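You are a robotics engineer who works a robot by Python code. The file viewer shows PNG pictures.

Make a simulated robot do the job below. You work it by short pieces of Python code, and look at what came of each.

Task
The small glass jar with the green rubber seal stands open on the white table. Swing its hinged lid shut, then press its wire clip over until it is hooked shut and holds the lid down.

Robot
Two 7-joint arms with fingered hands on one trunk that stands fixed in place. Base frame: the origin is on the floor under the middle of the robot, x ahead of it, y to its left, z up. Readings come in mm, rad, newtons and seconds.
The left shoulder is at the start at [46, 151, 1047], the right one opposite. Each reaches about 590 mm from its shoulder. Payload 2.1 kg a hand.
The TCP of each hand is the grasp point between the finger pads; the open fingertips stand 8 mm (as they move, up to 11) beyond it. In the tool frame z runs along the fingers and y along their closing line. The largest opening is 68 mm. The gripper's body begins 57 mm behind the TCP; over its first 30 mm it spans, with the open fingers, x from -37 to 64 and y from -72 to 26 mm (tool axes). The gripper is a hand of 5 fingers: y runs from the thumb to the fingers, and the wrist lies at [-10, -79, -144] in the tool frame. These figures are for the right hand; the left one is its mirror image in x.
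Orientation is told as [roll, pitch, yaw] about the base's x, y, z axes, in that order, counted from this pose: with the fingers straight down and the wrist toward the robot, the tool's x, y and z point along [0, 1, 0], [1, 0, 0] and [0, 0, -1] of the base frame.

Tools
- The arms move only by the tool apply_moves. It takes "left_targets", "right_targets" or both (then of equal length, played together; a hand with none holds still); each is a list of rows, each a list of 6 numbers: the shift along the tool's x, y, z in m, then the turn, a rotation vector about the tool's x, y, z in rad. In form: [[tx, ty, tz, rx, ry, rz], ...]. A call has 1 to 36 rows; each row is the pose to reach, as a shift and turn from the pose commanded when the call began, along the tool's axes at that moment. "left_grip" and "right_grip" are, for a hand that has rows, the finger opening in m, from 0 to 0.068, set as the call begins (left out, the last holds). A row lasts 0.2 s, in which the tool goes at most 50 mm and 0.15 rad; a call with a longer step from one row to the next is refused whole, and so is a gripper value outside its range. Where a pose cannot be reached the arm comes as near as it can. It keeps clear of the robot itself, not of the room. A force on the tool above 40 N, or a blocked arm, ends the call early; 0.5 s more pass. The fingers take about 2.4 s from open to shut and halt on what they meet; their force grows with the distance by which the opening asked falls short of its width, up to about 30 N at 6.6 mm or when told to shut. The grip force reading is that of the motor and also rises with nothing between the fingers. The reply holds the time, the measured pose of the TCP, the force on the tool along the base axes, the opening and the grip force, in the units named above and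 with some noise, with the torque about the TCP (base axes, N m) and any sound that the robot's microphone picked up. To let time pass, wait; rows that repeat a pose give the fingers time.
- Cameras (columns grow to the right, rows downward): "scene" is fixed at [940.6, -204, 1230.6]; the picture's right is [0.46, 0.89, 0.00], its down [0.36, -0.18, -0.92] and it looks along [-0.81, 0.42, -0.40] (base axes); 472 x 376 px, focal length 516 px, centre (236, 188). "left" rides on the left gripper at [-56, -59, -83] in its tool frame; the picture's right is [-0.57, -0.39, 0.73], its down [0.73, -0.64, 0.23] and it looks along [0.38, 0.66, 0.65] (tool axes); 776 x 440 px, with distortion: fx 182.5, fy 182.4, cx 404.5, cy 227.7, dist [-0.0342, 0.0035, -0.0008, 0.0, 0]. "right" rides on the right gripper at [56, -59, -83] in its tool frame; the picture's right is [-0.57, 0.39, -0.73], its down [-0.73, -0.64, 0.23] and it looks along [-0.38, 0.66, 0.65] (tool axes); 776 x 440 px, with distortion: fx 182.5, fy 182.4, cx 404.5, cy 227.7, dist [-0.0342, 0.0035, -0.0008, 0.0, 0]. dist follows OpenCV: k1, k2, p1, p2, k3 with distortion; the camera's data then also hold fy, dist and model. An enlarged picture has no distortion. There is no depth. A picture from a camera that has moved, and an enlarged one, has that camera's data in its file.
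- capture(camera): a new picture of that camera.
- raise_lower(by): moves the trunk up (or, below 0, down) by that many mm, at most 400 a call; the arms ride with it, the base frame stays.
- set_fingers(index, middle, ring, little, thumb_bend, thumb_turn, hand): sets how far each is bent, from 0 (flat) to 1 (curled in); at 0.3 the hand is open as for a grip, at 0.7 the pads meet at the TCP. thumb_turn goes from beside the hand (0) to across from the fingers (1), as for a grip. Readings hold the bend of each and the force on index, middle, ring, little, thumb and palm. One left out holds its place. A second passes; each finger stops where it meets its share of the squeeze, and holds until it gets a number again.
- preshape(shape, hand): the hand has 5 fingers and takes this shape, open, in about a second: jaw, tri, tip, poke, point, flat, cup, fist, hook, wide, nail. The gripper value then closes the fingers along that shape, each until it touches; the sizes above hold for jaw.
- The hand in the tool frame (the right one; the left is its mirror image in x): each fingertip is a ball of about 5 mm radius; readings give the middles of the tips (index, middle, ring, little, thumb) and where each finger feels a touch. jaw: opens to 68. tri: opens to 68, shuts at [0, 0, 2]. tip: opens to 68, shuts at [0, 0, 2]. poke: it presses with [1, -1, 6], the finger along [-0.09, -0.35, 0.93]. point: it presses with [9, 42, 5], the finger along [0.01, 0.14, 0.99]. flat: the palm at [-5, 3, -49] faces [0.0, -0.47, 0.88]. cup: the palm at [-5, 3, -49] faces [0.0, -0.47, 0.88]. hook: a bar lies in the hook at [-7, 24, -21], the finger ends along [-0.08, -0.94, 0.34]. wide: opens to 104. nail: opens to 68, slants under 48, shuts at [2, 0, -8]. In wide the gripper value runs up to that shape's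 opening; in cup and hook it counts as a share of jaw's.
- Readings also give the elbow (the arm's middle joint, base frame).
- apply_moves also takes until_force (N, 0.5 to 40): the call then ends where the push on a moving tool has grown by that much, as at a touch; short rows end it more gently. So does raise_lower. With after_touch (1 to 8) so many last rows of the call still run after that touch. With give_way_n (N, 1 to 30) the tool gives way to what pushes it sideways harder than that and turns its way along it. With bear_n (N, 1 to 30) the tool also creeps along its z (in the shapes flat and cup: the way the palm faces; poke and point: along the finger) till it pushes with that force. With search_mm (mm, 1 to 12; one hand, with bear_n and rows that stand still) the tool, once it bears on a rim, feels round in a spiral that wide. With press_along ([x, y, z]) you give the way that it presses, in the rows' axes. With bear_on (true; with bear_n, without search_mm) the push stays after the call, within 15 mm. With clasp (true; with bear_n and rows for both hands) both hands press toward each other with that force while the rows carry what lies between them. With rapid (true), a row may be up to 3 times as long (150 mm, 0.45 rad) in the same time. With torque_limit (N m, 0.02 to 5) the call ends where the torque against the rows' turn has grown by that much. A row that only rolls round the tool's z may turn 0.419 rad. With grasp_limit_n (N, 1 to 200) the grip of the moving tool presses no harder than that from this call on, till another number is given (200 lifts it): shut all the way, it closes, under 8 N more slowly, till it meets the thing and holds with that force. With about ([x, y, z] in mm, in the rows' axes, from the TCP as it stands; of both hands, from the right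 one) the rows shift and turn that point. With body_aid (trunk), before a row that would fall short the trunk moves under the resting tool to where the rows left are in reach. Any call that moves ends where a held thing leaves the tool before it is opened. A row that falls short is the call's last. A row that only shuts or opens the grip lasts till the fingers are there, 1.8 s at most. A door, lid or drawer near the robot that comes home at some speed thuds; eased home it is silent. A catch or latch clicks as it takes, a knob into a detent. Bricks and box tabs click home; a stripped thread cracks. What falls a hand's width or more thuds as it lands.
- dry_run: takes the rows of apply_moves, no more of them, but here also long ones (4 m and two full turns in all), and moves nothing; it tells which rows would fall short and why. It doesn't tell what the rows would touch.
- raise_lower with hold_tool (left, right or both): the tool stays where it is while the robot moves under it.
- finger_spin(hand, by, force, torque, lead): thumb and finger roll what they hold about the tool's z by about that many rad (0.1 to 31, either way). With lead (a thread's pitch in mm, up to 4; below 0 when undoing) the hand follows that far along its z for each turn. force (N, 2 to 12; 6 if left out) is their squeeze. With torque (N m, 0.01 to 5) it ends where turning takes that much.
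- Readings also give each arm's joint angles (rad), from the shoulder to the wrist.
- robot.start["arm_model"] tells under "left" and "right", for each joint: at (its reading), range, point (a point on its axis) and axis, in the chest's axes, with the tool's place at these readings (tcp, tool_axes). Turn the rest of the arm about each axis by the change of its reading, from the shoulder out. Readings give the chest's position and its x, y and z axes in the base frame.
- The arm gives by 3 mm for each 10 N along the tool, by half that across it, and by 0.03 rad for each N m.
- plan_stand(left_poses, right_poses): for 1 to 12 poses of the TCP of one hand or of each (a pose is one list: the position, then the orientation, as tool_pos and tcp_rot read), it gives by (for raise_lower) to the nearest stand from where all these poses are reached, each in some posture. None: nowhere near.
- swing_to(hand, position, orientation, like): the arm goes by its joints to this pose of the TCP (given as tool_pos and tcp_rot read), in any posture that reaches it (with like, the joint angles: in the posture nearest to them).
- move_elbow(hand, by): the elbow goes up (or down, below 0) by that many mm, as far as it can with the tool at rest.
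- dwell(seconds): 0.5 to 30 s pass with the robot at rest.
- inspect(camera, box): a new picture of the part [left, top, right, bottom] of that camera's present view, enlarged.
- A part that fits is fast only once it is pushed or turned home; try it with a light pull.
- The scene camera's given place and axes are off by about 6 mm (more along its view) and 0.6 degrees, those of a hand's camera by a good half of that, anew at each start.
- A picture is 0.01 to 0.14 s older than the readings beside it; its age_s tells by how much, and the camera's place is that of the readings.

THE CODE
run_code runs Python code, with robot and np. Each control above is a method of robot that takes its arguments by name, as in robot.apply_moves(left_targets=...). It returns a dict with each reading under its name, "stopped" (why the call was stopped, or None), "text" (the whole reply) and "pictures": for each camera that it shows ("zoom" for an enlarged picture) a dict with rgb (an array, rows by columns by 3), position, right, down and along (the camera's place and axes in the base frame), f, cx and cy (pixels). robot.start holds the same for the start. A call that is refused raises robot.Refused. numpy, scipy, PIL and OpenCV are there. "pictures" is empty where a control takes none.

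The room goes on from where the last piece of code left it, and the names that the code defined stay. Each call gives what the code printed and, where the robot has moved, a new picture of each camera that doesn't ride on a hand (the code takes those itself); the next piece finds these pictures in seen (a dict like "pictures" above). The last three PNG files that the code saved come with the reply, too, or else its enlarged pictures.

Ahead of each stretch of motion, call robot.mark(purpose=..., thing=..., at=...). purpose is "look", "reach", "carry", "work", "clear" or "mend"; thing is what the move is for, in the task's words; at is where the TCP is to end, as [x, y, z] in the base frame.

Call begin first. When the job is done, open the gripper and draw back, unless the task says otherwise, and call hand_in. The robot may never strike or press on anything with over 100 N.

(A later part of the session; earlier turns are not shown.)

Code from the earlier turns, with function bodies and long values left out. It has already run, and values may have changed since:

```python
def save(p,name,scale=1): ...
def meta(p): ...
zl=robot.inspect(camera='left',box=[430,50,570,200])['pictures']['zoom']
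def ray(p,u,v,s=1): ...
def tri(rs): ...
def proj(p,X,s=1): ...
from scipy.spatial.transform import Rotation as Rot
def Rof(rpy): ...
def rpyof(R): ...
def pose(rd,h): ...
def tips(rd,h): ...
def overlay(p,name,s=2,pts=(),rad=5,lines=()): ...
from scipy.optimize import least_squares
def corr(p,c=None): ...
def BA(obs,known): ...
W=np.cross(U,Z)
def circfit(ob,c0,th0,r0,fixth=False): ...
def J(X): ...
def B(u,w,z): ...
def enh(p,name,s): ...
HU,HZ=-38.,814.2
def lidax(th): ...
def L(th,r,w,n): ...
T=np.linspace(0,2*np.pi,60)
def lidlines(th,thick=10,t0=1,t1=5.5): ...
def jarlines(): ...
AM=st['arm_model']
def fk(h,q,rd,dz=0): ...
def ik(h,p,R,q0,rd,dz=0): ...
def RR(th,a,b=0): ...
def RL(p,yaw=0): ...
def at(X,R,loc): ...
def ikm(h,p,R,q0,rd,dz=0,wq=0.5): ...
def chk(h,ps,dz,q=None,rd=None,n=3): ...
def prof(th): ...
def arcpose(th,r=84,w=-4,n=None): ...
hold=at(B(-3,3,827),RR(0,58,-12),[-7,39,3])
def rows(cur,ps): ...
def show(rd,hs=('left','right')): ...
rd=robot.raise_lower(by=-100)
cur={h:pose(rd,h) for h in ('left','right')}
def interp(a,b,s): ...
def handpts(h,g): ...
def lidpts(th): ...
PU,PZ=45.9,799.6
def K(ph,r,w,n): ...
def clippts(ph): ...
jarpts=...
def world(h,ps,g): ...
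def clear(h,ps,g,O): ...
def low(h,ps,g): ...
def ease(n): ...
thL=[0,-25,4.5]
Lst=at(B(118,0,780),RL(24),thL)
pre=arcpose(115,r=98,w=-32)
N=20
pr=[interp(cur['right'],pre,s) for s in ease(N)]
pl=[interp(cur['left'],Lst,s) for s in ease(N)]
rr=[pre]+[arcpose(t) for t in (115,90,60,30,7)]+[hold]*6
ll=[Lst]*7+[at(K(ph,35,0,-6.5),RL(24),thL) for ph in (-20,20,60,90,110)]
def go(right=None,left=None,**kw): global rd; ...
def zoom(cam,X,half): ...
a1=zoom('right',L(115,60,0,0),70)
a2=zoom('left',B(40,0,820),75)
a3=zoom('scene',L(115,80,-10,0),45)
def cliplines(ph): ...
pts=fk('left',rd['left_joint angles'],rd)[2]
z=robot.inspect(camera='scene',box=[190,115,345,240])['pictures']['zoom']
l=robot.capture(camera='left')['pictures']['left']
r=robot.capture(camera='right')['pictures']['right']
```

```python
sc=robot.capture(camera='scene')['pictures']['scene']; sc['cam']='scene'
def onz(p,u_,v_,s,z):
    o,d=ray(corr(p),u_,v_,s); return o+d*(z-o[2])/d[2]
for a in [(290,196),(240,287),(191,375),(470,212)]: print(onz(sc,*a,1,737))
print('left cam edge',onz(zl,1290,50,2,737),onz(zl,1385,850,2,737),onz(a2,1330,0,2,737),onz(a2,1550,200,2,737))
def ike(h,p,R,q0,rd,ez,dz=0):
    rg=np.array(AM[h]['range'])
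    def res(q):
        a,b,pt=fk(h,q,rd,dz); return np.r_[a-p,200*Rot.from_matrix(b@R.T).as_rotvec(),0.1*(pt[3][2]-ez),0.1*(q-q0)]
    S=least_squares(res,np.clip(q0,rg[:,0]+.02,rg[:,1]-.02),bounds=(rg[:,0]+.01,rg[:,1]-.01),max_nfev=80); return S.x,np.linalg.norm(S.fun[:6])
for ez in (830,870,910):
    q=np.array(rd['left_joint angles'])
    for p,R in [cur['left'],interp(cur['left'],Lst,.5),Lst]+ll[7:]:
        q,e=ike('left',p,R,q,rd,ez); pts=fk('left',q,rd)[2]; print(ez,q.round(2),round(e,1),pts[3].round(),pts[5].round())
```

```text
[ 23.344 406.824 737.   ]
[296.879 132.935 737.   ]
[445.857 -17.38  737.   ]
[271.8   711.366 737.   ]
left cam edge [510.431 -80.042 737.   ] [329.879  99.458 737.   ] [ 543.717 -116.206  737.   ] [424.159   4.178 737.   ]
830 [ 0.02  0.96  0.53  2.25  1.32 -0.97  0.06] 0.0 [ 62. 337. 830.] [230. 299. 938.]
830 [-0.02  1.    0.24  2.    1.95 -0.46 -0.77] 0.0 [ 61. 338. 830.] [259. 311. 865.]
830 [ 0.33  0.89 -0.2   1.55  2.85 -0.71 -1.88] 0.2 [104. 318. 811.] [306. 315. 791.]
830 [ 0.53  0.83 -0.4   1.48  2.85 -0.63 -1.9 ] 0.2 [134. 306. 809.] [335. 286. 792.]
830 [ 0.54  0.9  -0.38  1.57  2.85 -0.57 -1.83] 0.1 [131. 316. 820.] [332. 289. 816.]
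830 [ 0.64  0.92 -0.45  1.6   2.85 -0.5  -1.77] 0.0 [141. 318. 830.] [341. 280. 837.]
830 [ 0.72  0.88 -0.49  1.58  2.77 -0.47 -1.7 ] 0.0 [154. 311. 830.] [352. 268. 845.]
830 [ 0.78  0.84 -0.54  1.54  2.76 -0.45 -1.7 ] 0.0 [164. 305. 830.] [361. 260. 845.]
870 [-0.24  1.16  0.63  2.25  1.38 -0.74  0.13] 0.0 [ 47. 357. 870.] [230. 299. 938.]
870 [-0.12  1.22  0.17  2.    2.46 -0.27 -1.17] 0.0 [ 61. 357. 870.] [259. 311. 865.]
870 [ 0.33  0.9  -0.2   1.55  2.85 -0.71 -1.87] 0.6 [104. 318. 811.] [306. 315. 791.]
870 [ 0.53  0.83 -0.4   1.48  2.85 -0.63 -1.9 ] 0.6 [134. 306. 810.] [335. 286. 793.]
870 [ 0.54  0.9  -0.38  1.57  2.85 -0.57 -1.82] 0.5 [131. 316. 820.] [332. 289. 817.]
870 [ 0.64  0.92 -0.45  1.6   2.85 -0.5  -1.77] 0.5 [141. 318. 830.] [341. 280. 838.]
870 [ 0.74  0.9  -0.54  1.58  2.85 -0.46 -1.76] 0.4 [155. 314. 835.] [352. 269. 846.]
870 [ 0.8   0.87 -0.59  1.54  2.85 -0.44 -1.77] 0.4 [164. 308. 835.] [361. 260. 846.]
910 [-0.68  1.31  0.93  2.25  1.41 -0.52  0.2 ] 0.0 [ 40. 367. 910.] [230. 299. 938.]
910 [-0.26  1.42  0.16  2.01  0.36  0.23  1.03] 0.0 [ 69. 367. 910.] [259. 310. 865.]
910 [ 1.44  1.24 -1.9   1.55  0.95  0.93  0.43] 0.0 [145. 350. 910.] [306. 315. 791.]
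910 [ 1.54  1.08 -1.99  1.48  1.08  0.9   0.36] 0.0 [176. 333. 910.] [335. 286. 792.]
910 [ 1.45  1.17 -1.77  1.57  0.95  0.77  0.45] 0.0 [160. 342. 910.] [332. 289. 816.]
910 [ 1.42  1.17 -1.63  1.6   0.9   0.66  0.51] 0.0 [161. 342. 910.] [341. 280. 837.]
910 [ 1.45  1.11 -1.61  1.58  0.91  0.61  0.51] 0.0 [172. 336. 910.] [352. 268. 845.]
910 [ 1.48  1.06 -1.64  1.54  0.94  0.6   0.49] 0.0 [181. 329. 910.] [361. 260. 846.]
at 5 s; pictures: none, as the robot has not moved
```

```python
def jac(h,q,rd):
    p,R,_=fk(h,q,rd); Jm=np.zeros((6,7))
    for i in range(7):
        d=np.zeros(7);d[i]=1e-5; a,b,_=fk(h,q+d,rd); Jm[:,i]=np.r_[(a-p)/1000,Rot.from_matrix(b@R.T).as_rotvec()]/1e-5
    return p,R,Jm
def minnorm(h,q,ps,rd):
    out=[];q=np.array(q,float)
    for p,R in ps:
        for _ in range(4):
            a,b,Jm=jac(h,q,rd); e=np.r_[(p-a)/1000,Rot.from_matrix(R@b.T).as_rotvec()]
            q=q+Jm.T@np.linalg.solve(Jm@Jm.T+1e-5*np.eye(6),e)
        out.append(q)
    return out
o=minnorm('left',[0.742,1.51,0.101,2.236,1.532,-1.621,0.66],pl[:10],rd); print(o[-1],fk('left',o[-1],rd)[2][3])
thL=[-0.4,-25,3]
q0=np.array(rd['left_joint angles'])
for pit in (28,34):
  for ez in (880,920):
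    tgt=at(B(118,0,783),RL(pit),thL)
    q1,e=ike('left',*tgt,np.array([1.44,1.24,-1.9,1.55,0.95,0.93,0.43]),rd,ez); print(pit,ez,q1.round(2),e)
    for s in np.linspace(0,1,7):
        p,R,pt=fk('left',q0+(q1-q0)*s,rd); print('   ',J(p).round(),low('left',(p,R),40),'elb',J(pt[3]).round(),'wr',J(pt[5]).round(),np.degrees(rpyof(R)).round())
```

```text
[ 0.247  0.714  0.511  2.244  1.236 -1.241 -0.041] [ 91.33  303.179 790.997]
28 880 [ 0.81  1.24 -1.03  1.59  0.51  0.68  0.72] 0.0003244570643994295
    [181. -21. 862.] 840.1 elb [ 421. -152.  790.] wr [320. -60. 941.] [ -8. -32. -18.]
    [136.   1. 874.] 849.2 elb [ 416. -134.  804.] wr [284. -45. 930.] [-12. -40. -13.]
    [101.  16. 877.] 850.3 elb [ 413. -120.  819.] wr [254. -35. 912.] [-15. -47. -10.]
    [ 79.  23. 872.] 843.4 elb [ 413. -109.  834.] wr [236. -26. 888.] [-15. -54. -11.]
    [ 72.  23. 858.] 828.5 elb [ 416. -101.  850.] wr [232. -16. 860.] [-11. -60. -18.]
    [ 81.  15. 836.] 800.5 elb [422. -96. 865.] wr [244.  -3. 830.] [ -5. -63. -31.]
    [109.   0. 806.] 774.3 elb [430. -94. 880.] wr [273.  10. 804.] [  0. -62. -45.]
28 920 [ 1.58  1.25 -2.01  1.59  0.95  0.85  0.45] 1.067049894650296e-05
    [181. -21. 862.] 840.1 elb [ 421. -152.  790.] wr [320. -60. 941.] [ -8. -32. -18.]
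    [103. -30. 884.] 858.4 elb [ 400. -123.  809.] wr [258. -52. 935.] [-11. -42. -23.]
    [ 49. -44. 887.] 859.9 elb [ 387. -101.  832.] wr [210. -53. 920.] [-12. -48. -27.]
    [ 22. -49. 873.] 844.8 elb [382. -86. 857.] wr [186. -50. 893.] [-11. -53. -31.]
    [ 24. -39. 849.] 820.4 elb [386. -77. 882.] wr [188. -37. 861.] [ -8. -57. -36.]
    [ 54. -19. 825.] 795.8 elb [397. -75. 903.] wr [218. -14. 829.] [ -3. -60. -41.]
    [109.   0. 806.] 774.3 elb [415. -78. 920.] wr [273.  10. 804.] [  0. -62. -45.]
34 880 [ 0.75  1.24 -0.89  1.64  0.27  0.55  0.94] 0.0004244270968144239
    [181. -21. 862.] 840.1 elb [ 421. -152.  790.] wr [320. -60. 941.] [ -8. -32. -18.]
    [142.   6. 874.] 849.1 elb [ 417. -135.  804.] wr [287. -45. 932.] [-12. -39. -10.]
    [112.  26. 879.] 852.4 elb [ 416. -121.  819.] wr [260. -35. 916.] [-15. -46.  -6.]
    [ 90.  35. 877.] 848.9 elb [ 416. -111.  834.] wr [242. -25. 896.] [-14. -53.  -7.]
    [ 80.  32. 865.] 836.2 elb [ 419. -103.  850.] wr [237. -15. 871.] [-10. -59. -16.]
    [ 83.  20. 841.] 812.0 elb [425. -98. 865.] wr [246.  -3. 844.] [ -3. -60. -31.]
    [107.   0. 805.] 776.7 elb [433. -96. 880.] wr [270.  10. 820.] [  0. -56. -45.]
34 920 [ 1.52  1.29 -1.86  1.64  0.79  0.67  0.58] 6.199803879819209e-05
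    [181. -21. 862.] 840.1 elb [ 421. -152.  790.] wr [320. -60. 941.] [ -8. -32. -18.]
    [109. -25. 883.] 857.9 elb [ 403. -123.  809.] wr [262. -52. 938.] [-10. -40. -22.]
    [ 59. -33. 887.] 860.8 elb [ 391. -101.  833.] wr [218. -51. 926.] [-10. -47. -26.]
    [ 32. -37. 876.] 848.4 elb [388. -87. 859.] wr [194. -47. 903.] [ -8. -51. -31.]
    [ 31. -29. 854.] 826.0 elb [393. -79. 883.] wr [195. -34. 875.] [ -4. -54. -36.]
    [ 57. -14. 829.] 800.6 elb [404. -77. 904.] wr [221. -12. 845.] [ -1. -55. -42.]
    [107.   0. 805.] 776.7 elb [422. -81. 920.] wr [270.  10. 820.] [  0. -56. -45.]
at 5 s; pictures: none, as the robot has not moved
```

```python
def dense(ps,start,n=6):
    o=[];a=start
    for b in ps:
        o+=[interp(a,b,s) for s in np.linspace(0,1,n+1)[1:]]; a=b
    return o
def sim(h,ps,q=None,n=8):
    q=rd[h+'_joint angles'] if q is None else q
    o=minnorm(h,q,dense(ps,cur[h],n),rd); E=np.array([fk(h,x,rd)[2][3] for x in o])
    print(h,'min elbow z',E[:,2].min().round(),'max dq',np.abs(np.diff(o,axis=0)).max().round(2))
    for i in range(n-1,len(o),n): print('   ',o[i].round(2),'elbJ',J(E[i]).round(),'wrJ',J(fk(h,o[i],rd)[2][5]).round())
pit=32
Lst=at(B(118,0,783),RL(pit),thL)
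ll=[interp(cur['left'],Lst,.5),Lst]+[at(K(ph,35,0,-6.5),RL(pit),thL) for ph in (-20,40,110)]
q=np.array(rd['left_joint angles'])
for ez in (830,860,890,920,950):
    q,e=ike('left',*cur['left'],q,rd,ez); print(ez,q.round(2),e); sim('left',ll,q)
sim('right',[pre]+[arcpose(t) for t in (115,100,90,75,60,45,30,7)]+[hold])
```

```text
830 [ 0.02  0.96  0.53  2.25  1.32 -0.97  0.06] 5.193591362290307e-05
left min elbow z 769.0 max dq 0.09
    [ 0.14  0.79  0.31  2.02  1.61 -0.77 -0.54] elbJ [ 436. -155.  797.] wrJ [301. -25. 876.]
    [ 0.36  0.54  0.22  1.62  1.93 -0.96 -1.22] elbJ [ 376. -158.  769.] wrJ [271.  10. 815.]
    [ 0.49  0.47  0.09  1.54  1.85 -0.9  -1.22] elbJ [ 347. -150.  770.] wrJ [230.  10. 813.]
    [ 0.54  0.54  0.07  1.63  1.81 -0.86 -1.04] elbJ [ 352. -137.  780.] wrJ [230.  10. 849.]
    [ 0.7   0.5  -0.05  1.57  1.71 -0.81 -0.96] elbJ [ 324. -126.  791.] wrJ [193.  10. 866.]
860 [-0.17  1.11  0.59  2.25  1.37 -0.79  0.11] 4.131570041618196e-05
left min elbow z 777.0 max dq 0.11
    [ 0.05  0.97  0.24  2.02  1.75 -0.57 -0.58] elbJ [ 458. -144.  826.] wrJ [301. -25. 876.]
    [ 0.34  0.62  0.14  1.62  2.05 -0.88 -1.26] elbJ [ 389. -151.  777.] wrJ [271.  10. 815.]
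    [ 0.49  0.55  0.    1.54  1.96 -0.81 -1.26] elbJ [ 359. -143.  777.] wrJ [230.  10. 813.]
    [ 0.54  0.63 -0.02  1.63  1.92 -0.76 -1.08] elbJ [ 365. -130.  790.] wrJ [230.  10. 849.]
    [ 0.71  0.59 -0.16  1.57  1.82 -0.71 -0.99] elbJ [ 337. -117.  800.] wrJ [193.  10. 866.]
890 [-0.42  1.24  0.74  2.25  1.39 -0.63  0.16] 6.219985301606016e-05
left min elbow z 785.0 max dq 0.17
    [-0.03  1.17  0.17  2.02  2.   -0.36 -0.72] elbJ [ 473. -132.  862.] wrJ [301. -25. 876.]
    [ 0.33  0.71  0.06  1.62  2.17 -0.8  -1.33] elbJ [ 400. -144.  787.] wrJ [271.  10. 815.]
    [ 0.49  0.63 -0.09  1.54  2.09 -0.74 -1.31] elbJ [ 369. -135.  785.] wrJ [230.  10. 813.]
    [ 0.54  0.72 -0.12  1.63  2.05 -0.67 -1.14] elbJ [ 377. -122.  800.] wrJ [230.  10. 849.]
    [ 0.73  0.68 -0.27  1.57  1.95 -0.61 -1.04] elbJ [ 348. -109.  810.] wrJ [193.  10. 866.]
920 [-0.84  1.33  1.06  2.25  1.42 -0.47  0.21] 9.299060159294499e-05
left min elbow z 805.0 max dq 0.31
    [-0.12  1.34  0.13  2.02  2.51 -0.21 -1.14] elbJ [ 478. -123.  895.] wrJ [301. -25. 876.]
    [ 0.34  0.87 -0.12  1.62  2.46 -0.67 -1.51] elbJ [ 418. -130.  809.] wrJ [271.  10. 815.]
    [ 0.53  0.79 -0.28  1.54  2.37 -0.6  -1.48] elbJ [ 385. -120.  805.] wrJ [230.  10. 813.]
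    [ 0.6   0.88 -0.33  1.63  2.36 -0.53 -1.33] elbJ [ 393. -108.  824.] wrJ [230.  10. 849.]
    [ 0.81  0.83 -0.5   1.57  2.26 -0.47 -1.22] elbJ [364. -95. 833.] wrJ [193.  10. 866.]
950 [-1.14  1.36  1.31  2.25  1.42 -0.39  0.24] 0.05525613443908424
left min elbow z 820.0 max dq 0.38
    [-0.16  1.4   0.13  2.02  2.82 -0.18 -1.43] elbJ [ 478. -119.  906.] wrJ [301. -25. 876.]
    [ 0.37  0.98 -0.26  1.62  2.71 -0.6  -1.68] elbJ [ 426. -121.  827.] wrJ [271.  10. 815.]
    [ 0.58  0.88 -0.43  1.54  2.61 -0.54 -1.63] elbJ [ 393. -111.  820.] wrJ [230.  10. 813.]
    [ 0.66  0.98 -0.48  1.63  2.61 -0.47 -1.51] elbJ [ 400. -100.  840.] wrJ [230.  10. 849.]
    [ 0.89  0.9  -0.66  1.57  2.52 -0.4  -1.39] elbJ [370. -88. 848.] wrJ [193.  10. 866.]
right min elbow z 847.0 max dq 0.08
    [ 1.38  0.32 -0.96  1.26 -2.15  0.65 -1.1 ] elbJ [ -58. -385.  882.] wrJ [ -88. -191.  935.]
    [ 1.41  0.18 -0.99  1.04 -2.11  0.57 -1.2 ] elbJ [ -41. -359.  887.] wrJ [ -82. -163.  922.]
    [ 1.34  0.19 -0.99  1.2  -2.5   0.5  -1.07] elbJ [ -39. -364.  872.] wrJ [ -56. -166.  914.]
    [ 1.29  0.18 -0.97  1.26 -2.71  0.45 -1.08] elbJ [ -34. -364.  861.] wrJ [ -42. -166.  905.]
    [ 1.23  0.16 -0.98  1.27 -2.92  0.28 -1.17] elbJ [ -27. -365.  849.] wrJ [ -31. -165.  886.]
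    [ 1.22  0.14 -1.03  1.21 -3.05  0.06 -1.28] elbJ [ -24. -363.  847.] wrJ [ -30. -161.  870.]
    [ 1.27  0.14 -1.12  1.15 -3.13 -0.09 -1.36] elbJ [ -25. -359.  854.] wrJ [ -30. -156.  862.]
    [ 1.33  0.13 -1.24  1.07 -3.21 -0.22 -1.43] elbJ [ -26. -353.  865.] wrJ [ -33. -151.  858.]
    [ 1.45  0.13 -1.46  1.09 -3.33 -0.17 -1.49] elbJ [ -30. -348.  883.] wrJ [ -21. -146.  861.]
    [ 1.84  0.24 -2.    1.27 -3.24 -0.02 -1.27] elbJ [ -54. -362.  955.] wrJ [ -43. -171.  889.]
at 5 s; pictures: none, as the robot has not moved
```

```python
q0=np.array(rd['left_joint angles'])
for pit in (32,38):
 for us in (120,140):
  for ez,seed in ((845,[0.37,0.98,-0.26,1.62,2.61,-0.6,-1.68]),(865,[0.37,0.98,-0.26,1.62,2.61,-0.6,-1.68]),(865,[0.75,1.24,-0.89,1.64,0.27,0.55,0.94]),(885,[0.75,1.24,-0.89,1.64,0.27,0.55,0.94])):
    tgt=at(B(us,0,783),RL(pit),thL)
    q1,e=ike('left',*tgt,np.array(seed),rd,ez)
    F=[fk('left',q0+(q1-q0)*s,rd) for s in np.linspace(0,1,21)]
    Pp=np.array([f[0] for f in F]); ln=np.linalg.norm(np.diff(Pp,axis=0),axis=1).sum()
    o=minnorm('left',q1,dense([at(K(ph,35,0,-6.5),RL(pit),thL) for ph in (-20,40,110)],tgt,6),rd)
    E=np.array([fk('left',x,rd)[2][3] for x in o])
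    print(pit,us,ez,q1.round(2),'ez',F[-1][2][3][2].round(),'len',ln.round(),np.linalg.norm(Pp[0]-Pp[-1]).round(),'min u',J(Pp)[:,0].min().round(),'low',min(low('left',f[:2],40) for f in F),'clip',min(clear('left',f[:2],40,clippts(-18)) for f in F),'later ez',E[:,2].min().round(),'q6',np.array(o)[:,5].round(2)[[0,5,-1]])
```

```text
32 120 845 [ 0.39  1.04 -0.34  1.63  2.85 -0.58 -1.79] ez 837.0 len 165.0 94.0 min u 106.0 low 776.8 clip 25.2 later ez 827.0 q6 [-0.57 -0.52 -0.37]
32 120 865 [ 0.4   1.04 -0.34  1.63  2.85 -0.58 -1.79] ez 837.0 len 165.0 94.0 min u 105.0 low 776.9 clip 25.2 later ez 827.0 q6 [-0.57 -0.52 -0.37]
32 120 865 [ 0.57  1.19 -0.66  1.63  0.14  0.57  1.03] ez 865.0 len 203.0 94.0 min u 93.0 low 776.8 clip 20.5 later ez 850.0 q6 [0.55 0.49 0.34]
32 120 885 [ 0.82  1.26 -1.01  1.63  0.42  0.6   0.82] ez 885.0 len 200.0 94.0 min u 74.0 low 776.8 clip 13.3 later ez 869.0 q6 [0.58 0.51 0.35]
32 140 845 [ 0.26  1.06 -0.2   1.65  2.85 -0.63 -1.78] ez 838.0 len 148.0 80.0 min u 124.0 low 776.8 clip 38.2 later ez 825.0 q6 [-0.61 -0.52 -0.38]
32 140 865 [ 0.26  1.07 -0.2   1.65  2.85 -0.63 -1.78] ez 838.0 len 148.0 79.0 min u 123.0 low 776.9 clip 38.3 later ez 825.0 q6 [-0.61 -0.52 -0.38]
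32 140 865 [ 0.38  1.21 -0.47  1.65  0.09  0.61  1.07] ez 865.0 len 201.0 80.0 min u 114.0 low 776.8 clip 38.2 later ez 844.0 q6 [0.59 0.49 0.34]
32 140 885 [ 0.6   1.3  -0.78  1.65  0.35  0.64  0.87] ez 885.0 len 190.0 80.0 min u 96.0 low 776.8 clip 31.3 later ez 859.0 q6 [0.61 0.49 0.34]
38 120 845 [ 0.44  1.08 -0.36  1.67  2.65 -0.53 -1.57] ez 845.0 len 159.0 96.0 min u 103.0 low 776.6 clip 25.0 later ez 837.0 q6 [-0.52 -0.47 -0.37]
38 120 865 [ 0.51  1.15 -0.5   1.67  2.85 -0.5  -1.72] ez 858.0 len 183.0 96.0 min u 99.0 low 776.7 clip 23.7 later ez 848.0 q6 [-0.49 -0.44 -0.33]
38 120 865 [ 0.56  1.18 -0.58  1.67 -0.18  0.49  1.34] ez 865.0 len 227.0 96.0 min u 94.0 low 776.6 clip 21.3 later ez 854.0 q6 [0.48 0.42 0.31]
38 120 885 [ 0.78  1.26 -0.9   1.67  0.14  0.49  1.09] ez 885.0 len 207.0 96.0 min u 80.0 low 776.6 clip 17.9 later ez 871.0 q6 [0.47 0.41 0.29]
38 140 845 [ 0.29  1.1  -0.2   1.69  2.65 -0.59 -1.57] ez 845.0 len 139.0 82.0 min u 121.0 low 776.6 clip 33.2 later ez 833.0 q6 [-0.56 -0.48 -0.38]
38 140 865 [ 0.34  1.17 -0.33  1.69  2.85 -0.55 -1.72] ez 859.0 len 162.0 82.0 min u 118.0 low 776.7 clip 33.2 later ez 844.0 q6 [-0.53 -0.45 -0.34]
38 140 865 [ 0.37  1.2  -0.39  1.69 -0.21  0.54  1.36] ez 865.0 len 227.0 82.0 min u 115.0 low 776.6 clip 33.2 later ez 848.0 q6 [0.52 0.43 0.33]
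38 140 885 [ 0.55  1.3  -0.66  1.69  0.09  0.54  1.13] ez 885.0 len 202.0 82.0 min u 102.0 low 776.6 clip 33.2 later ez 863.0 q6 [0.51 0.41 0.3 ]
at 5 s; pictures: none, as the robot has not moved
```

```python
robot.mark(purpose='mend',thing='left elbow off the table edge',at=[float(x) for x in cur['left'][0]])
rd=robot.move_elbow(hand='left',by=100); show(rd); print(rd['left_elbow'])
cur['left']=pose(rd,'left')
q0=np.array(rd['left_joint angles']); pit=34
for us,zs_ in ((125,795),(140,805)):
  for ez,seed in ((850,[0.37,0.98,-0.26,1.62,2.61,-0.6,-1.68]),(880,[0.75,1.24,-0.89,1.64,0.27,0.55,0.94]),(895,[0.75,1.24,-0.89,1.64,0.27,0.55,0.94])):
    tgt=at(B(us,0,zs_),RL(pit),thL)
    q1,e=ike('left',*tgt,np.array(seed),rd,ez)
    F=[fk('left',q0+(q1-q0)*s,rd) for s in np.linspace(0,1,21)]
    Pp=np.array([f[0] for f in F]); ln=np.linalg.norm(np.diff(Pp,axis=0),axis=1).sum()
    o=minnorm('left',q1,dense([at(K(ph,35,0,-6.5),RL(pit),thL) for ph in (-20,40,110)],tgt,6),rd)
    E=np.array([fk('left',x,rd)[2][3] for x in o])
    print(pit,us,ez,q1.round(2),'ez',min(f[2][3][2] for f in F).round(),'len',ln.round(),np.linalg.norm(Pp[0]-Pp[-1]).round(),'min u',J(Pp)[:,0].min().round(),'max w',J(Pp)[:,1].max().round(),'low',min(low('left',f[:2],40) for f in F),'clip',min(clear('left',f[:2],40,clippts(-18)) for f in F),'later ez',E[:,2].min().round(),'q6',np.array(o)[:,5].round(2)[[0,5,-1]])
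```

```text
clock 5.9 stopped None
left tcpJ [177.7 -16.5 861.5] F(u,w,z) [-0.   0.4  0. ] width 40.7 ff [0.0, 0.0, 0.0, 0.1, 0.0, 0.0] q [-0.443, 1.227, 0.784, 2.278, 1.386, -0.644, 0.183]
   tipsJ [[155.7, -10.9, 871.5], [160.7, -0.5, 870.0], [165.7, 10.0, 872.6], [173.4, 18.8, 878.5], [195.1, -26.3, 846.0]] bend [0.47, 0.47, 0.46, 0.47, 0.46, 1.0]
right tcpJ [ -52.6 -106.1  924.6] F(u,w,z) [-0.1  0.4 -0.3] width 18.1 ff [0.0, 0.0, 0.1, 0.1, 0.1, 0.0] q [1.73, 0.508, -1.117, 1.604, -1.939, 1.286, -1.51]
   tipsJ [[-60.8, -95.4, 922.7], [-63.8, -103.0, 916.9], [-68.9, -112.5, 910.5], [-76.8, -122.2, 908.5], [-40.1, -112.7, 925.9]] bend [0.6, 0.6, 0.6, 0.6, 0.6, 1.0]
  >> stops so far 1
[41.6, 363.8, 886.7]
34 125 850 [ 0.38  1.12 -0.32  1.7   2.85 -0.54 -1.72] ez 849.0 len 93.0 81.0 min u 114.0 max w 0.0 low 788.7 clip 33.0 later ez 832.0 q6 [-0.53 -0.48 -0.35]
34 125 880 [ 0.61  1.28 -0.7   1.7   0.17  0.53  1.06] ez 874.0 len 144.0 81.0 min u 113.0 max w 37.0 low 788.7 clip 33.0 later ez 856.0 q6 [0.51 0.45 0.31]
34 125 895 [ 0.85  1.33 -1.    1.7   0.38  0.55  0.9 ] ez 878.0 len 129.0 81.0 min u 108.0 max w 26.0 low 788.7 clip 31.7 later ez 870.0 q6 [0.53 0.46 0.32]
34 140 850 [ 0.25  1.13 -0.14  1.74  2.78 -0.58 -1.63] ez 850.0 len 77.0 64.0 min u 129.0 max w 0.0 low 798.7 clip 49.9 later ez 825.0 q6 [-0.56 -0.51 -0.37]
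34 140 880 [ 0.38  1.29 -0.42  1.74  0.05  0.55  1.19] ez 877.0 len 143.0 64.0 min u 127.0 max w 40.0 low 798.7 clip 49.9 later ez 845.0 q6 [0.52 0.46 0.32]
34 140 895 [ 0.55  1.36 -0.66  1.74  0.26  0.56  1.02] ez 882.0 len 127.0 64.0 min u 123.0 max w 31.0 low 798.7 clip 49.6 later ez 856.0 q6 [0.53 0.45 0.31]
at 6 s; pictures: scene
```

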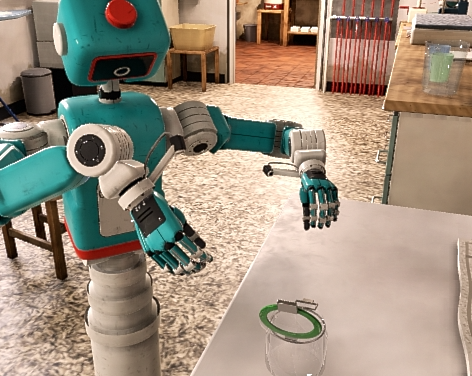

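```python
pit=34
Lst=at(B(125,0,792),RL(pit),thL)
q1,e=ike('left',*Lst,np.array([0.85,1.33,-1.,1.7,0.38,0.55,0.9]),rd,895); print(q1,e)
robot.mark(purpose='reach',thing='wire clip of the glass jar',at=[float(x) for x in Lst[0]])
rd=robot.swing_to(hand='left',position=[float(x) for x in Lst[0]],orientation=[float(x) for x in rpyof(Lst[1])],like=[float(x) for x in q1])
show(rd); print(rd['left_elbow'],J(Lst[0]),rd['chest position']); cur['left']=Lst if rd['stopped'] is None else pose(rd,'left')
def mkprof(ph,a,b):
    k=[7,30,60,90,115]
    return lambda th:(np.interp(th,k,ph),np.interp(th,k,a),np.interp(th,k,b))
for ph,a,b in (([12,33,60,90,115],[44,42,38,33,27],[-18,-12,-2,10,18]),([10,30,55,85,110],[46,44,40,34,28],[-14,-8,2,10,18])):
    prof=mkprof(ph,a,b); print(ph,a,b)
    sim('right',[arcpose(115,r=98,w=-32)]+[arcpose(t) for t in (115,90,75,60,45,30,7)]+[at(B(-3,3,827),RR(0,62,-12),[-7,39,3])])
```

```text
[ 0.866  1.328 -1.036  1.689  0.405  0.563  0.874] 1.7510817343798888e-05
clock 8.7 stopped None
left tcpJ [114.4   2.5 813.5] F(u,w,z) [-0.2  0.1 -0.1] width 40.7 ff [0.1, 0.0, 0.0, 0.1, 0.1, 0.1] q [0.817, 1.326, -0.984, 1.698, 0.396, 0.557, 0.874]
   tipsJ [[97.7, -1.8, 831.4], [98.2, 9.8, 831.0], [100.4, 21.0, 834.4], [106.8, 31.3, 839.4], [126.0, 2.0, 791.1]] bend [0.47, 0.47, 0.46, 0.47, 0.46, 1.0]
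right tcpJ [ -52.5 -106.1  924.5] F(u,w,z) [-0.3  0.4  1. ] width 18.1 ff [0.0, 0.0, 0.1, 0.0, 0.0, 0.1] q [1.726, 0.51, -1.119, 1.609, -1.941, 1.285, -1.508]
   tipsJ [[-60.8, -95.4, 922.6], [-63.8, -103.1, 916.8], [-68.8, -112.6, 910.4], [-76.8, -122.3, 908.4], [-40.1, -112.8, 925.8]] bend [0.6, 0.6, 0.6, 0.6, 0.6, 1.0]
  >> stops so far 1
[114.2, 360.3, 893.0] [113.507   0.4   814.404] [43.8, -0.4, 947.9]
[12, 33, 60, 90, 115] [44, 42, 38, 33, 27] [-18, -12, -2, 10, 18]
right min elbow z 866.0 max dq 0.08
    [ 1.41  0.31 -0.96  1.2  -2.01  0.68 -1.24] elbJ [ -60. -382.  888.] wrJ [ -97. -189.  940.]
    [ 1.44  0.16 -0.97  0.97 -1.96  0.61 -1.36] elbJ [ -41. -355.  892.] wrJ [ -91. -161.  927.]
    [ 1.38  0.19 -1.04  1.19 -2.36  0.44 -1.33] elbJ [ -42. -363.  878.] wrJ [ -56. -164.  916.]
    [ 1.33  0.18 -1.05  1.25 -2.56  0.33 -1.4 ] elbJ [ -38. -364.  867.] wrJ [ -40. -164.  903.]
    [ 1.33  0.18 -1.13  1.25 -2.67  0.19 -1.52] elbJ [ -37. -363.  866.] wrJ [ -31. -161.  890.]
    [ 1.36  0.18 -1.23  1.22 -2.75  0.06 -1.62] elbJ [ -37. -361.  869.] wrJ [ -26. -158.  879.]
    [ 1.42  0.17 -1.36  1.16 -2.82 -0.06 -1.69] elbJ [ -37. -356.  878.] wrJ [ -24. -153.  870.]
    [ 1.5   0.13 -1.55  1.09 -2.95 -0.16 -1.8 ] elbJ [ -33. -347.  891.] wrJ [ -21. -146.  861.]
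    [ 1.96  0.18 -2.15  1.26 -2.82 -0.06 -1.52] elbJ [ -46. -354.  977.] wrJ [ -42. -166.  901.]
[10, 30, 55, 85, 110] [46, 44, 40, 34, 28] [-14, -8, 2, 10, 18]
right min elbow z 877.0 max dq 0.08
    [ 1.42  0.31 -0.97  1.21 -2.03  0.67 -1.29] elbJ [ -60. -382.  889.] wrJ [ -97. -189.  941.]
    [ 1.45  0.17 -0.98  0.97 -1.97  0.59 -1.42] elbJ [ -42. -355.  893.] wrJ [ -91. -161.  928.]
    [ 1.39  0.2  -1.05  1.18 -2.34  0.43 -1.41] elbJ [ -43. -362.  881.] wrJ [ -57. -163.  919.]
    [ 1.38  0.2  -1.1   1.24 -2.49  0.36 -1.5 ] elbJ [ -42. -363.  877.] wrJ [ -41. -163.  912.]
    [ 1.4   0.2  -1.18  1.27 -2.58  0.29 -1.61] elbJ [ -42. -362.  879.] wrJ [ -29. -161.  905.]
    [ 1.42  0.19 -1.27  1.26 -2.65  0.18 -1.71] elbJ [ -41. -360.  881.] wrJ [ -21. -158.  894.]
    [ 1.47  0.18 -1.4   1.23 -2.7   0.07 -1.79] elbJ [ -40. -356.  888.] wrJ [ -17. -154.  883.]
    [ 1.54  0.14 -1.58  1.17 -2.81 -0.01 -1.91] elbJ [ -36. -347.  899.] wrJ [ -10. -148.  870.]
    [ 1.97  0.17 -2.17  1.26 -2.63 -0.06 -1.7 ] elbJ [ -45. -354.  978.] wrJ [ -42. -166.  901.]
at 9 s; pictures: scene
```

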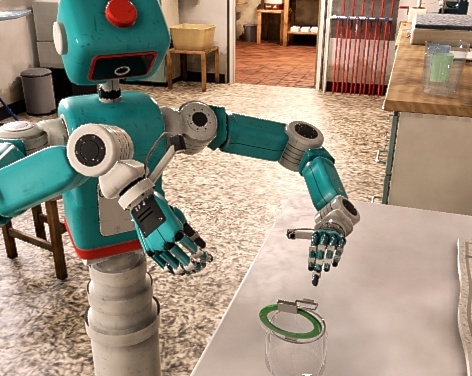

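```python
def handpts(h,g):
    s=1 if h=='right' else -1; y=g/2+4.7; k=(68-g)/68; out=[]
    def seg(a,b,r,r2=None):
        for t in np.linspace(0,1,5): out.append(np.r_[(np.array(a)*(1-t)+np.array(b)*t)*[s,1,1],r if r2 is None else r+(r2-r)*t])
    zt=1*np.sin(np.pi*k)
    for xt,xm,z in ((4,10,2.3),(-7,-3,2.3),(-18,-17,-.5),(-28,-31,-10)):
        tip=[xt,y,z+zt]; pip=[(xt+xm)/2,33-13*k,z-26+5*k]; seg(tip,pip,5,6); seg(pip,[xm,12,-50],6.5)
    tip=[0,-y,1.5+zt]; ip=[0,-36+22*k,-11+3*k]; mcp=[0,-28+10*k,-30]
    seg(tip,ip,5,6);seg(ip,mcp,6.5);seg(mcp,[0,-20,-62],11)
    seg([-10,0,-60],[-10,-79,-144],25,35); seg([56,-59,-83],[20,-59,-100],14)
    return np.array(out)
def lidsd(X,th,thick=8):
    e,n=lidax(th); D=X-B(HU,0,HZ); r,w,nn=D@e,D@W,D@n
    def box(*d):
        d=np.stack(d,-1); return np.linalg.norm(np.maximum(d,0),axis=-1)+np.minimum(d.max(-1),0)
    return np.minimum(box(np.hypot(r-38,w)-36.5,np.abs(nn-(thick-2.5)/2)-(thick+2.5)/2),box(np.abs(r-81.5)-8.5,np.abs(w)-11,np.abs(nn-3.25)-2.25))
thR=[0,-13.7,2.2]
def arcpose(th,r=84,w=-4,n=None):
    n=np.interp(th,[7,115],[-5,-7.3]) if n is None else n
    return at(L(th,r,w,n),RR(*prof(th)),thR)
prof=mkprof([10,30,57,87,112],[45,43,39,33,27],[-14,-9,0,9,16])
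def gaps(ps,th,g=18):
    X,r=world('right',ps,g); d=lidsd(X,th)-r; return [round(float(d[i*10:i*10+10].min()),1) for i in range(4)],round(float(d[40:55].min()),1)
pre=arcpose(115,r=96,w=-30)
for s in np.linspace(0,1,5): print('enter',gaps(interp(pre,arcpose(115),s),115))
for th in (115,100,90,75,60,45,30,15,7,5): print(th,gaps(arcpose(th),th),clear('right',arcpose(th),18,np.r_[jarpts,clippts(-18)]),clear('right',arcpose(th),18,world('left',cur['left'],40)[0])-6)
sim('right',[pre]+[arcpose(t) for t in (115,90,60,30,7)])
```

```text
enter ([9.4, 9.4, 9.7, 14.4], 16.6)
enter ([7.0, 6.9, 6.7, 11.4], 10.3)
enter ([6.3, 6.5, 6.0, 10.7], 5.2)
enter ([6.2, 4.9, 6.0, 10.7], 3.3)
enter ([6.2, 4.3, 6.0, 10.7], 3.1)
115 ([6.2, 4.3, 6.0, 10.7], 3.1) 62.8 163.6
100 ([5.6, 3.9, 5.6, 10.9], 2.4) 61.5 145.8
90 ([5.2, 3.7, 5.3, 10.9], 1.8) 60.8 132.8
75 ([4.8, 3.7, 4.8, 10.9], 1.0) 60.0 112.0
60 ([4.4, 4.2, 4.3, 10.8], 0.2) 59.3 90.3
45 ([4.3, 4.7, 3.6, 10.1], -0.4) 52.8 69.2
30 ([4.2, 4.9, 2.9, 9.4], -1.1) 34.9 51.3
15 ([4.4, 5.1, 2.3, 8.6], -1.5) 17.0 41.5
7 ([4.5, 5.2, 2.0, 8.2], -1.8) 9.1 35.7
5 ([4.7, 5.1, 1.5, 7.2], -1.7) 7.4 35.2
right min elbow z 875.0 max dq 0.09
    [ 1.4   0.3  -0.97  1.21 -2.08  0.63 -1.22] elbJ [ -58. -381.  884.] wrJ [ -92. -186.  933.]
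    [ 1.43  0.16 -0.98  0.98 -2.02  0.56 -1.34] elbJ [ -40. -355.  889.] wrJ [ -87. -160.  923.]
    [ 1.38  0.19 -1.04  1.18 -2.39  0.42 -1.35] elbJ [ -41. -361.  878.] wrJ [ -55. -162.  914.]
    [ 1.38  0.18 -1.17  1.24 -2.62  0.23 -1.56] elbJ [ -39. -360.  875.] wrJ [ -30. -159.  898.]
    [ 1.45  0.17 -1.39  1.2  -2.76  0.04 -1.75] elbJ [ -38. -354.  885.] wrJ [ -17. -152.  879.]
    [ 1.51  0.13 -1.55  1.16 -2.88 -0.02 -1.87] elbJ [ -34. -347.  894.] wrJ [  -9. -147.  868.]
at 9 s; pictures: none, as the robot has not moved
```

```python
thR=[0,-15.1,2.2]; G=20.8
def arcpose(th,r=84,w=None,n=None):
    n=np.interp(th,[5,60,115],[-6.5,-7.5,-8.6]) if n is None else n
    w=np.interp(th,[5,115],[-6,-5]) if w is None else w
    return at(L(th,r,w,n),RR(*prof(th)),thR)
prof=mkprof([6,28,56,87,112],[45,43,39,33,27],[-15,-10,0,9,16])
pre=arcpose(115,r=96,w=-32)
for s in np.linspace(0,1,5): print('enter',gaps(interp(pre,arcpose(115),s),115,G))
for th in (90,60,30,15,7): print(th,gaps(arcpose(th),th,G),clear('right',arcpose(th),G,np.r_[jarpts,clippts(-18)]))
sim('right',[pre]+[arcpose(t) for t in (115,90,60,30,7)])
from scipy.interpolate import PchipInterpolator, CubicSpline
def spline(ways,ts):
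    p0,Ra=ways[0]
    V=np.array([np.r_[p,Rot.from_matrix(Ra.T@R).as_rotvec()] for p,R in ways])
    f=CubicSpline(ts,V,bc_type='clamped')
    return [(v[:3],Ra@Rot.from_rotvec(v[3:]).as_matrix()) for v in f(np.arange(1,ts[-1]+1))]
path=spline([cur['right'],pre,arcpose(115)],[0,10,17])
gs=[gaps(p,115,18) for p in path]; mg=min(min(min(g[0]),g[1]) for g in gs); print(gs[8:],mg)
dr=robot.dry_run(right_targets=rows(cur['right'],path+[arcpose(t) for t in np.linspace(109,7,18)]))['text']; print(dr)
if mg>2 and dr.startswith('every'):
    robot.mark(purpose='reach',thing='hinged lid of the glass jar',at=[float(x) for x in path[-1][0]])
    go(right=path,right_grip=0.020)
    a1=zoom('right',L(115,75,0,0),50); a2=zoom('left',L(115,75,0,0),35); a3=zoom('scene',L(115,80,-10,0),45)
    overlay(corr(a1),'a.png',2,tips(rd,'right'),lines=lidlines(115,7))
    overlay(corr(a2),'b.png',2,tips(rd,'right'),lines=lidlines(115,7))
    overlay(corr(a3),'c.png',2.5,tips(rd,'right'),lines=lidlines(115,7))
```

```text
enter ([10.5, 10.7, 10.7, 15.6], 18.8)
enter ([8.1, 8.1, 7.8, 12.6], 12.4)
enter ([7.4, 7.4, 7.2, 11.9], 7.2)
enter ([7.4, 5.9, 7.2, 11.9], 4.7)
enter ([7.4, 5.4, 7.2, 11.9], 4.2)
90 ([6.2, 4.6, 6.3, 11.9], 3.0) 61.1
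60 ([5.1, 5.2, 5.3, 12.0], 1.7) 60.5
30 ([4.7, 5.6, 3.9, 10.8], 0.7) 33.7
15 ([4.8, 5.6, 3.6, 10.4], 0.3) 16.0
7 ([4.9, 5.6, 3.6, 10.3], 0.1) 8.9
right min elbow z 875.0 max dq 0.09
    [ 1.39  0.31 -0.97  1.22 -2.09  0.63 -1.22] elbJ [ -58. -382.  884.] wrJ [ -92. -188.  933.]
    [ 1.43  0.16 -0.99  0.99 -2.03  0.56 -1.34] elbJ [ -41. -356.  889.] wrJ [ -87. -161.  922.]
    [ 1.38  0.19 -1.04  1.18 -2.39  0.42 -1.34] elbJ [ -41. -362.  878.] wrJ [ -55. -162.  914.]
    [ 1.38  0.19 -1.17  1.25 -2.63  0.23 -1.56] elbJ [ -40. -361.  875.] wrJ [ -30. -159.  898.]
    [ 1.46  0.17 -1.41  1.2  -2.78  0.02 -1.76] elbJ [ -39. -354.  887.] wrJ [ -18. -152.  880.]
    [ 1.54  0.13 -1.58  1.17 -2.9  -0.01 -1.89] elbJ [ -35. -346.  899.] wrJ [  -8. -147.  870.]
[([14.7, 15.9, 15.3, 21.1], 27.4), ([9.9, 10.2, 10.1, 15.0], 17.8), ([9.0, 8.5, 8.0, 12.4], 9.8), ([9.1, 9.0, 7.9, 12.3], 3.9), ([8.7, 7.6, 7.8, 12.2], 1.1), ([8.1, 6.3, 7.3, 11.8], 1.5), ([7.2, 5.3, 6.7, 11.3], 2.2), ([6.5, 4.5, 6.2, 10.9], 2.9), ([6.1, 4.2, 6.0, 10.7], 3.2)] 1.1
every row is in reach
right fingertips at the last pose, as now bent (base frame): [[464.0, 158.0, 838.0], [473.0, 152.0, 838.0], [482.0, 146.0, 839.0], [490.0, 135.0, 844.0], [456.0, 140.0, 819.0]]
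at 9 s; pictures: scene
```

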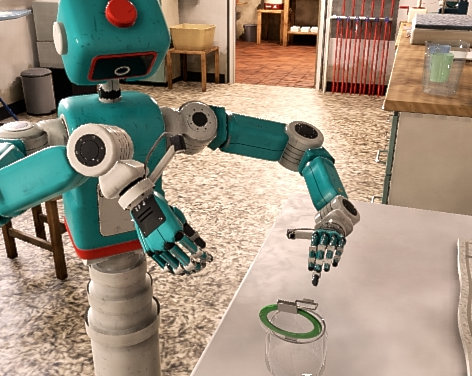

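```python
def spline(ways,ts):
    p0,Ra=ways[0]
    V=np.array([np.r_[p,Rot.from_matrix(Ra.T@R).as_rotvec()] for p,R in ways])
    f=CubicSpline(ts,V,bc_type='clamped')
    return [(v[:3],Ra@Rot.from_rotvec(v[3:]).as_matrix()) for v in f(np.arange(1,ts[-1]+1))]
pre=arcpose(115,r=96,w=-34,n=-11)
path=spline([cur['right'],pre,arcpose(115,r=89,w=-17,n=-9.3),arcpose(115,n=-9)],[0,10,13,17])
gs=[gaps(p,115,18) for p in path]; mg=min(min(min(g[0]),g[1]) for g in gs); print(gs[8:],mg)
if mg>2:
    robot.mark(purpose='reach',thing='hinged lid of the glass jar',at=[float(x) for x in path[-1][0]])
    go(right=path,right_grip=0.020)
    a1=zoom('right',L(115,75,0,0),50); a2=zoom('left',L(115,75,0,0),35); a3=zoom('scene',L(115,80,-10,0),45)
    overlay(corr(a1),'a.png',2,tips(rd,'right'),lines=lidlines(115,7))
    overlay(corr(a2),'b.png',2,tips(rd,'right'),lines=lidlines(115,7))
    overlay(corr(a3),'c.png',2.5,tips(rd,'right'),lines=lidlines(115,7))
```

```text
[([15.1, 16.2, 15.1, 20.6], 29.2), ([9.3, 9.9, 9.4, 14.2], 20.5), ([6.5, 6.6, 6.3, 10.9], 13.7), ([5.8, 6.0, 5.2, 9.9], 8.7), ([5.4, 5.2, 5.3, 10.0], 5.5), ([5.5, 4.2, 5.4, 10.1], 4.1), ([5.6, 3.8, 5.5, 10.2], 3.8), ([5.7, 3.8, 5.6, 10.2], 3.6), ([5.7, 3.8, 5.6, 10.3], 3.6)] 3.6
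right err [-0.2 -1.9  1.8] 0.01
clock 13.1 stopped None
left tcpJ [114.4   2.2 813.7] F(u,w,z) [-0.6  0.4 -0.8] width 40.7 ff [0.0, 0.0, 0.0, 0.2, 0.0, 0.1] q [0.813, 1.328, -0.983, 1.703, 0.398, 0.552, 0.871]
   tipsJ [[97.7, -2.1, 831.6], [98.2, 9.5, 831.2], [100.4, 20.7, 834.6], [106.8, 31.0, 839.6], [126.0, 1.7, 791.3]] bend [0.47, 0.47, 0.46, 0.47, 0.46, 1.0]
right tcpJ [-78.5  -2.2 889.3] F(u,w,z) [-1.   0.4  0.2] width 20.2 ff [0.0, 0.1, 0.0, 0.0, 0.0, 0.0] q [1.417, 0.208, -0.99, 1.066, -2.051, 0.574, -1.297]
   tipsJ [[-89.6, 8.2, 886.0], [-85.9, 4.1, 876.4], [-83.5, -1.4, 866.3], [-84.5, -10.1, 857.6], [-66.2, -8.1, 895.8]] bend [0.58, 0.59, 0.58, 0.58, 0.59, 1.0]
  >> right joints allow a turn about the tool's z of [0.698, -1.222]
  >> stops so far 1
at 13 s; pictures: scene, a.png, b.png, c.png
```

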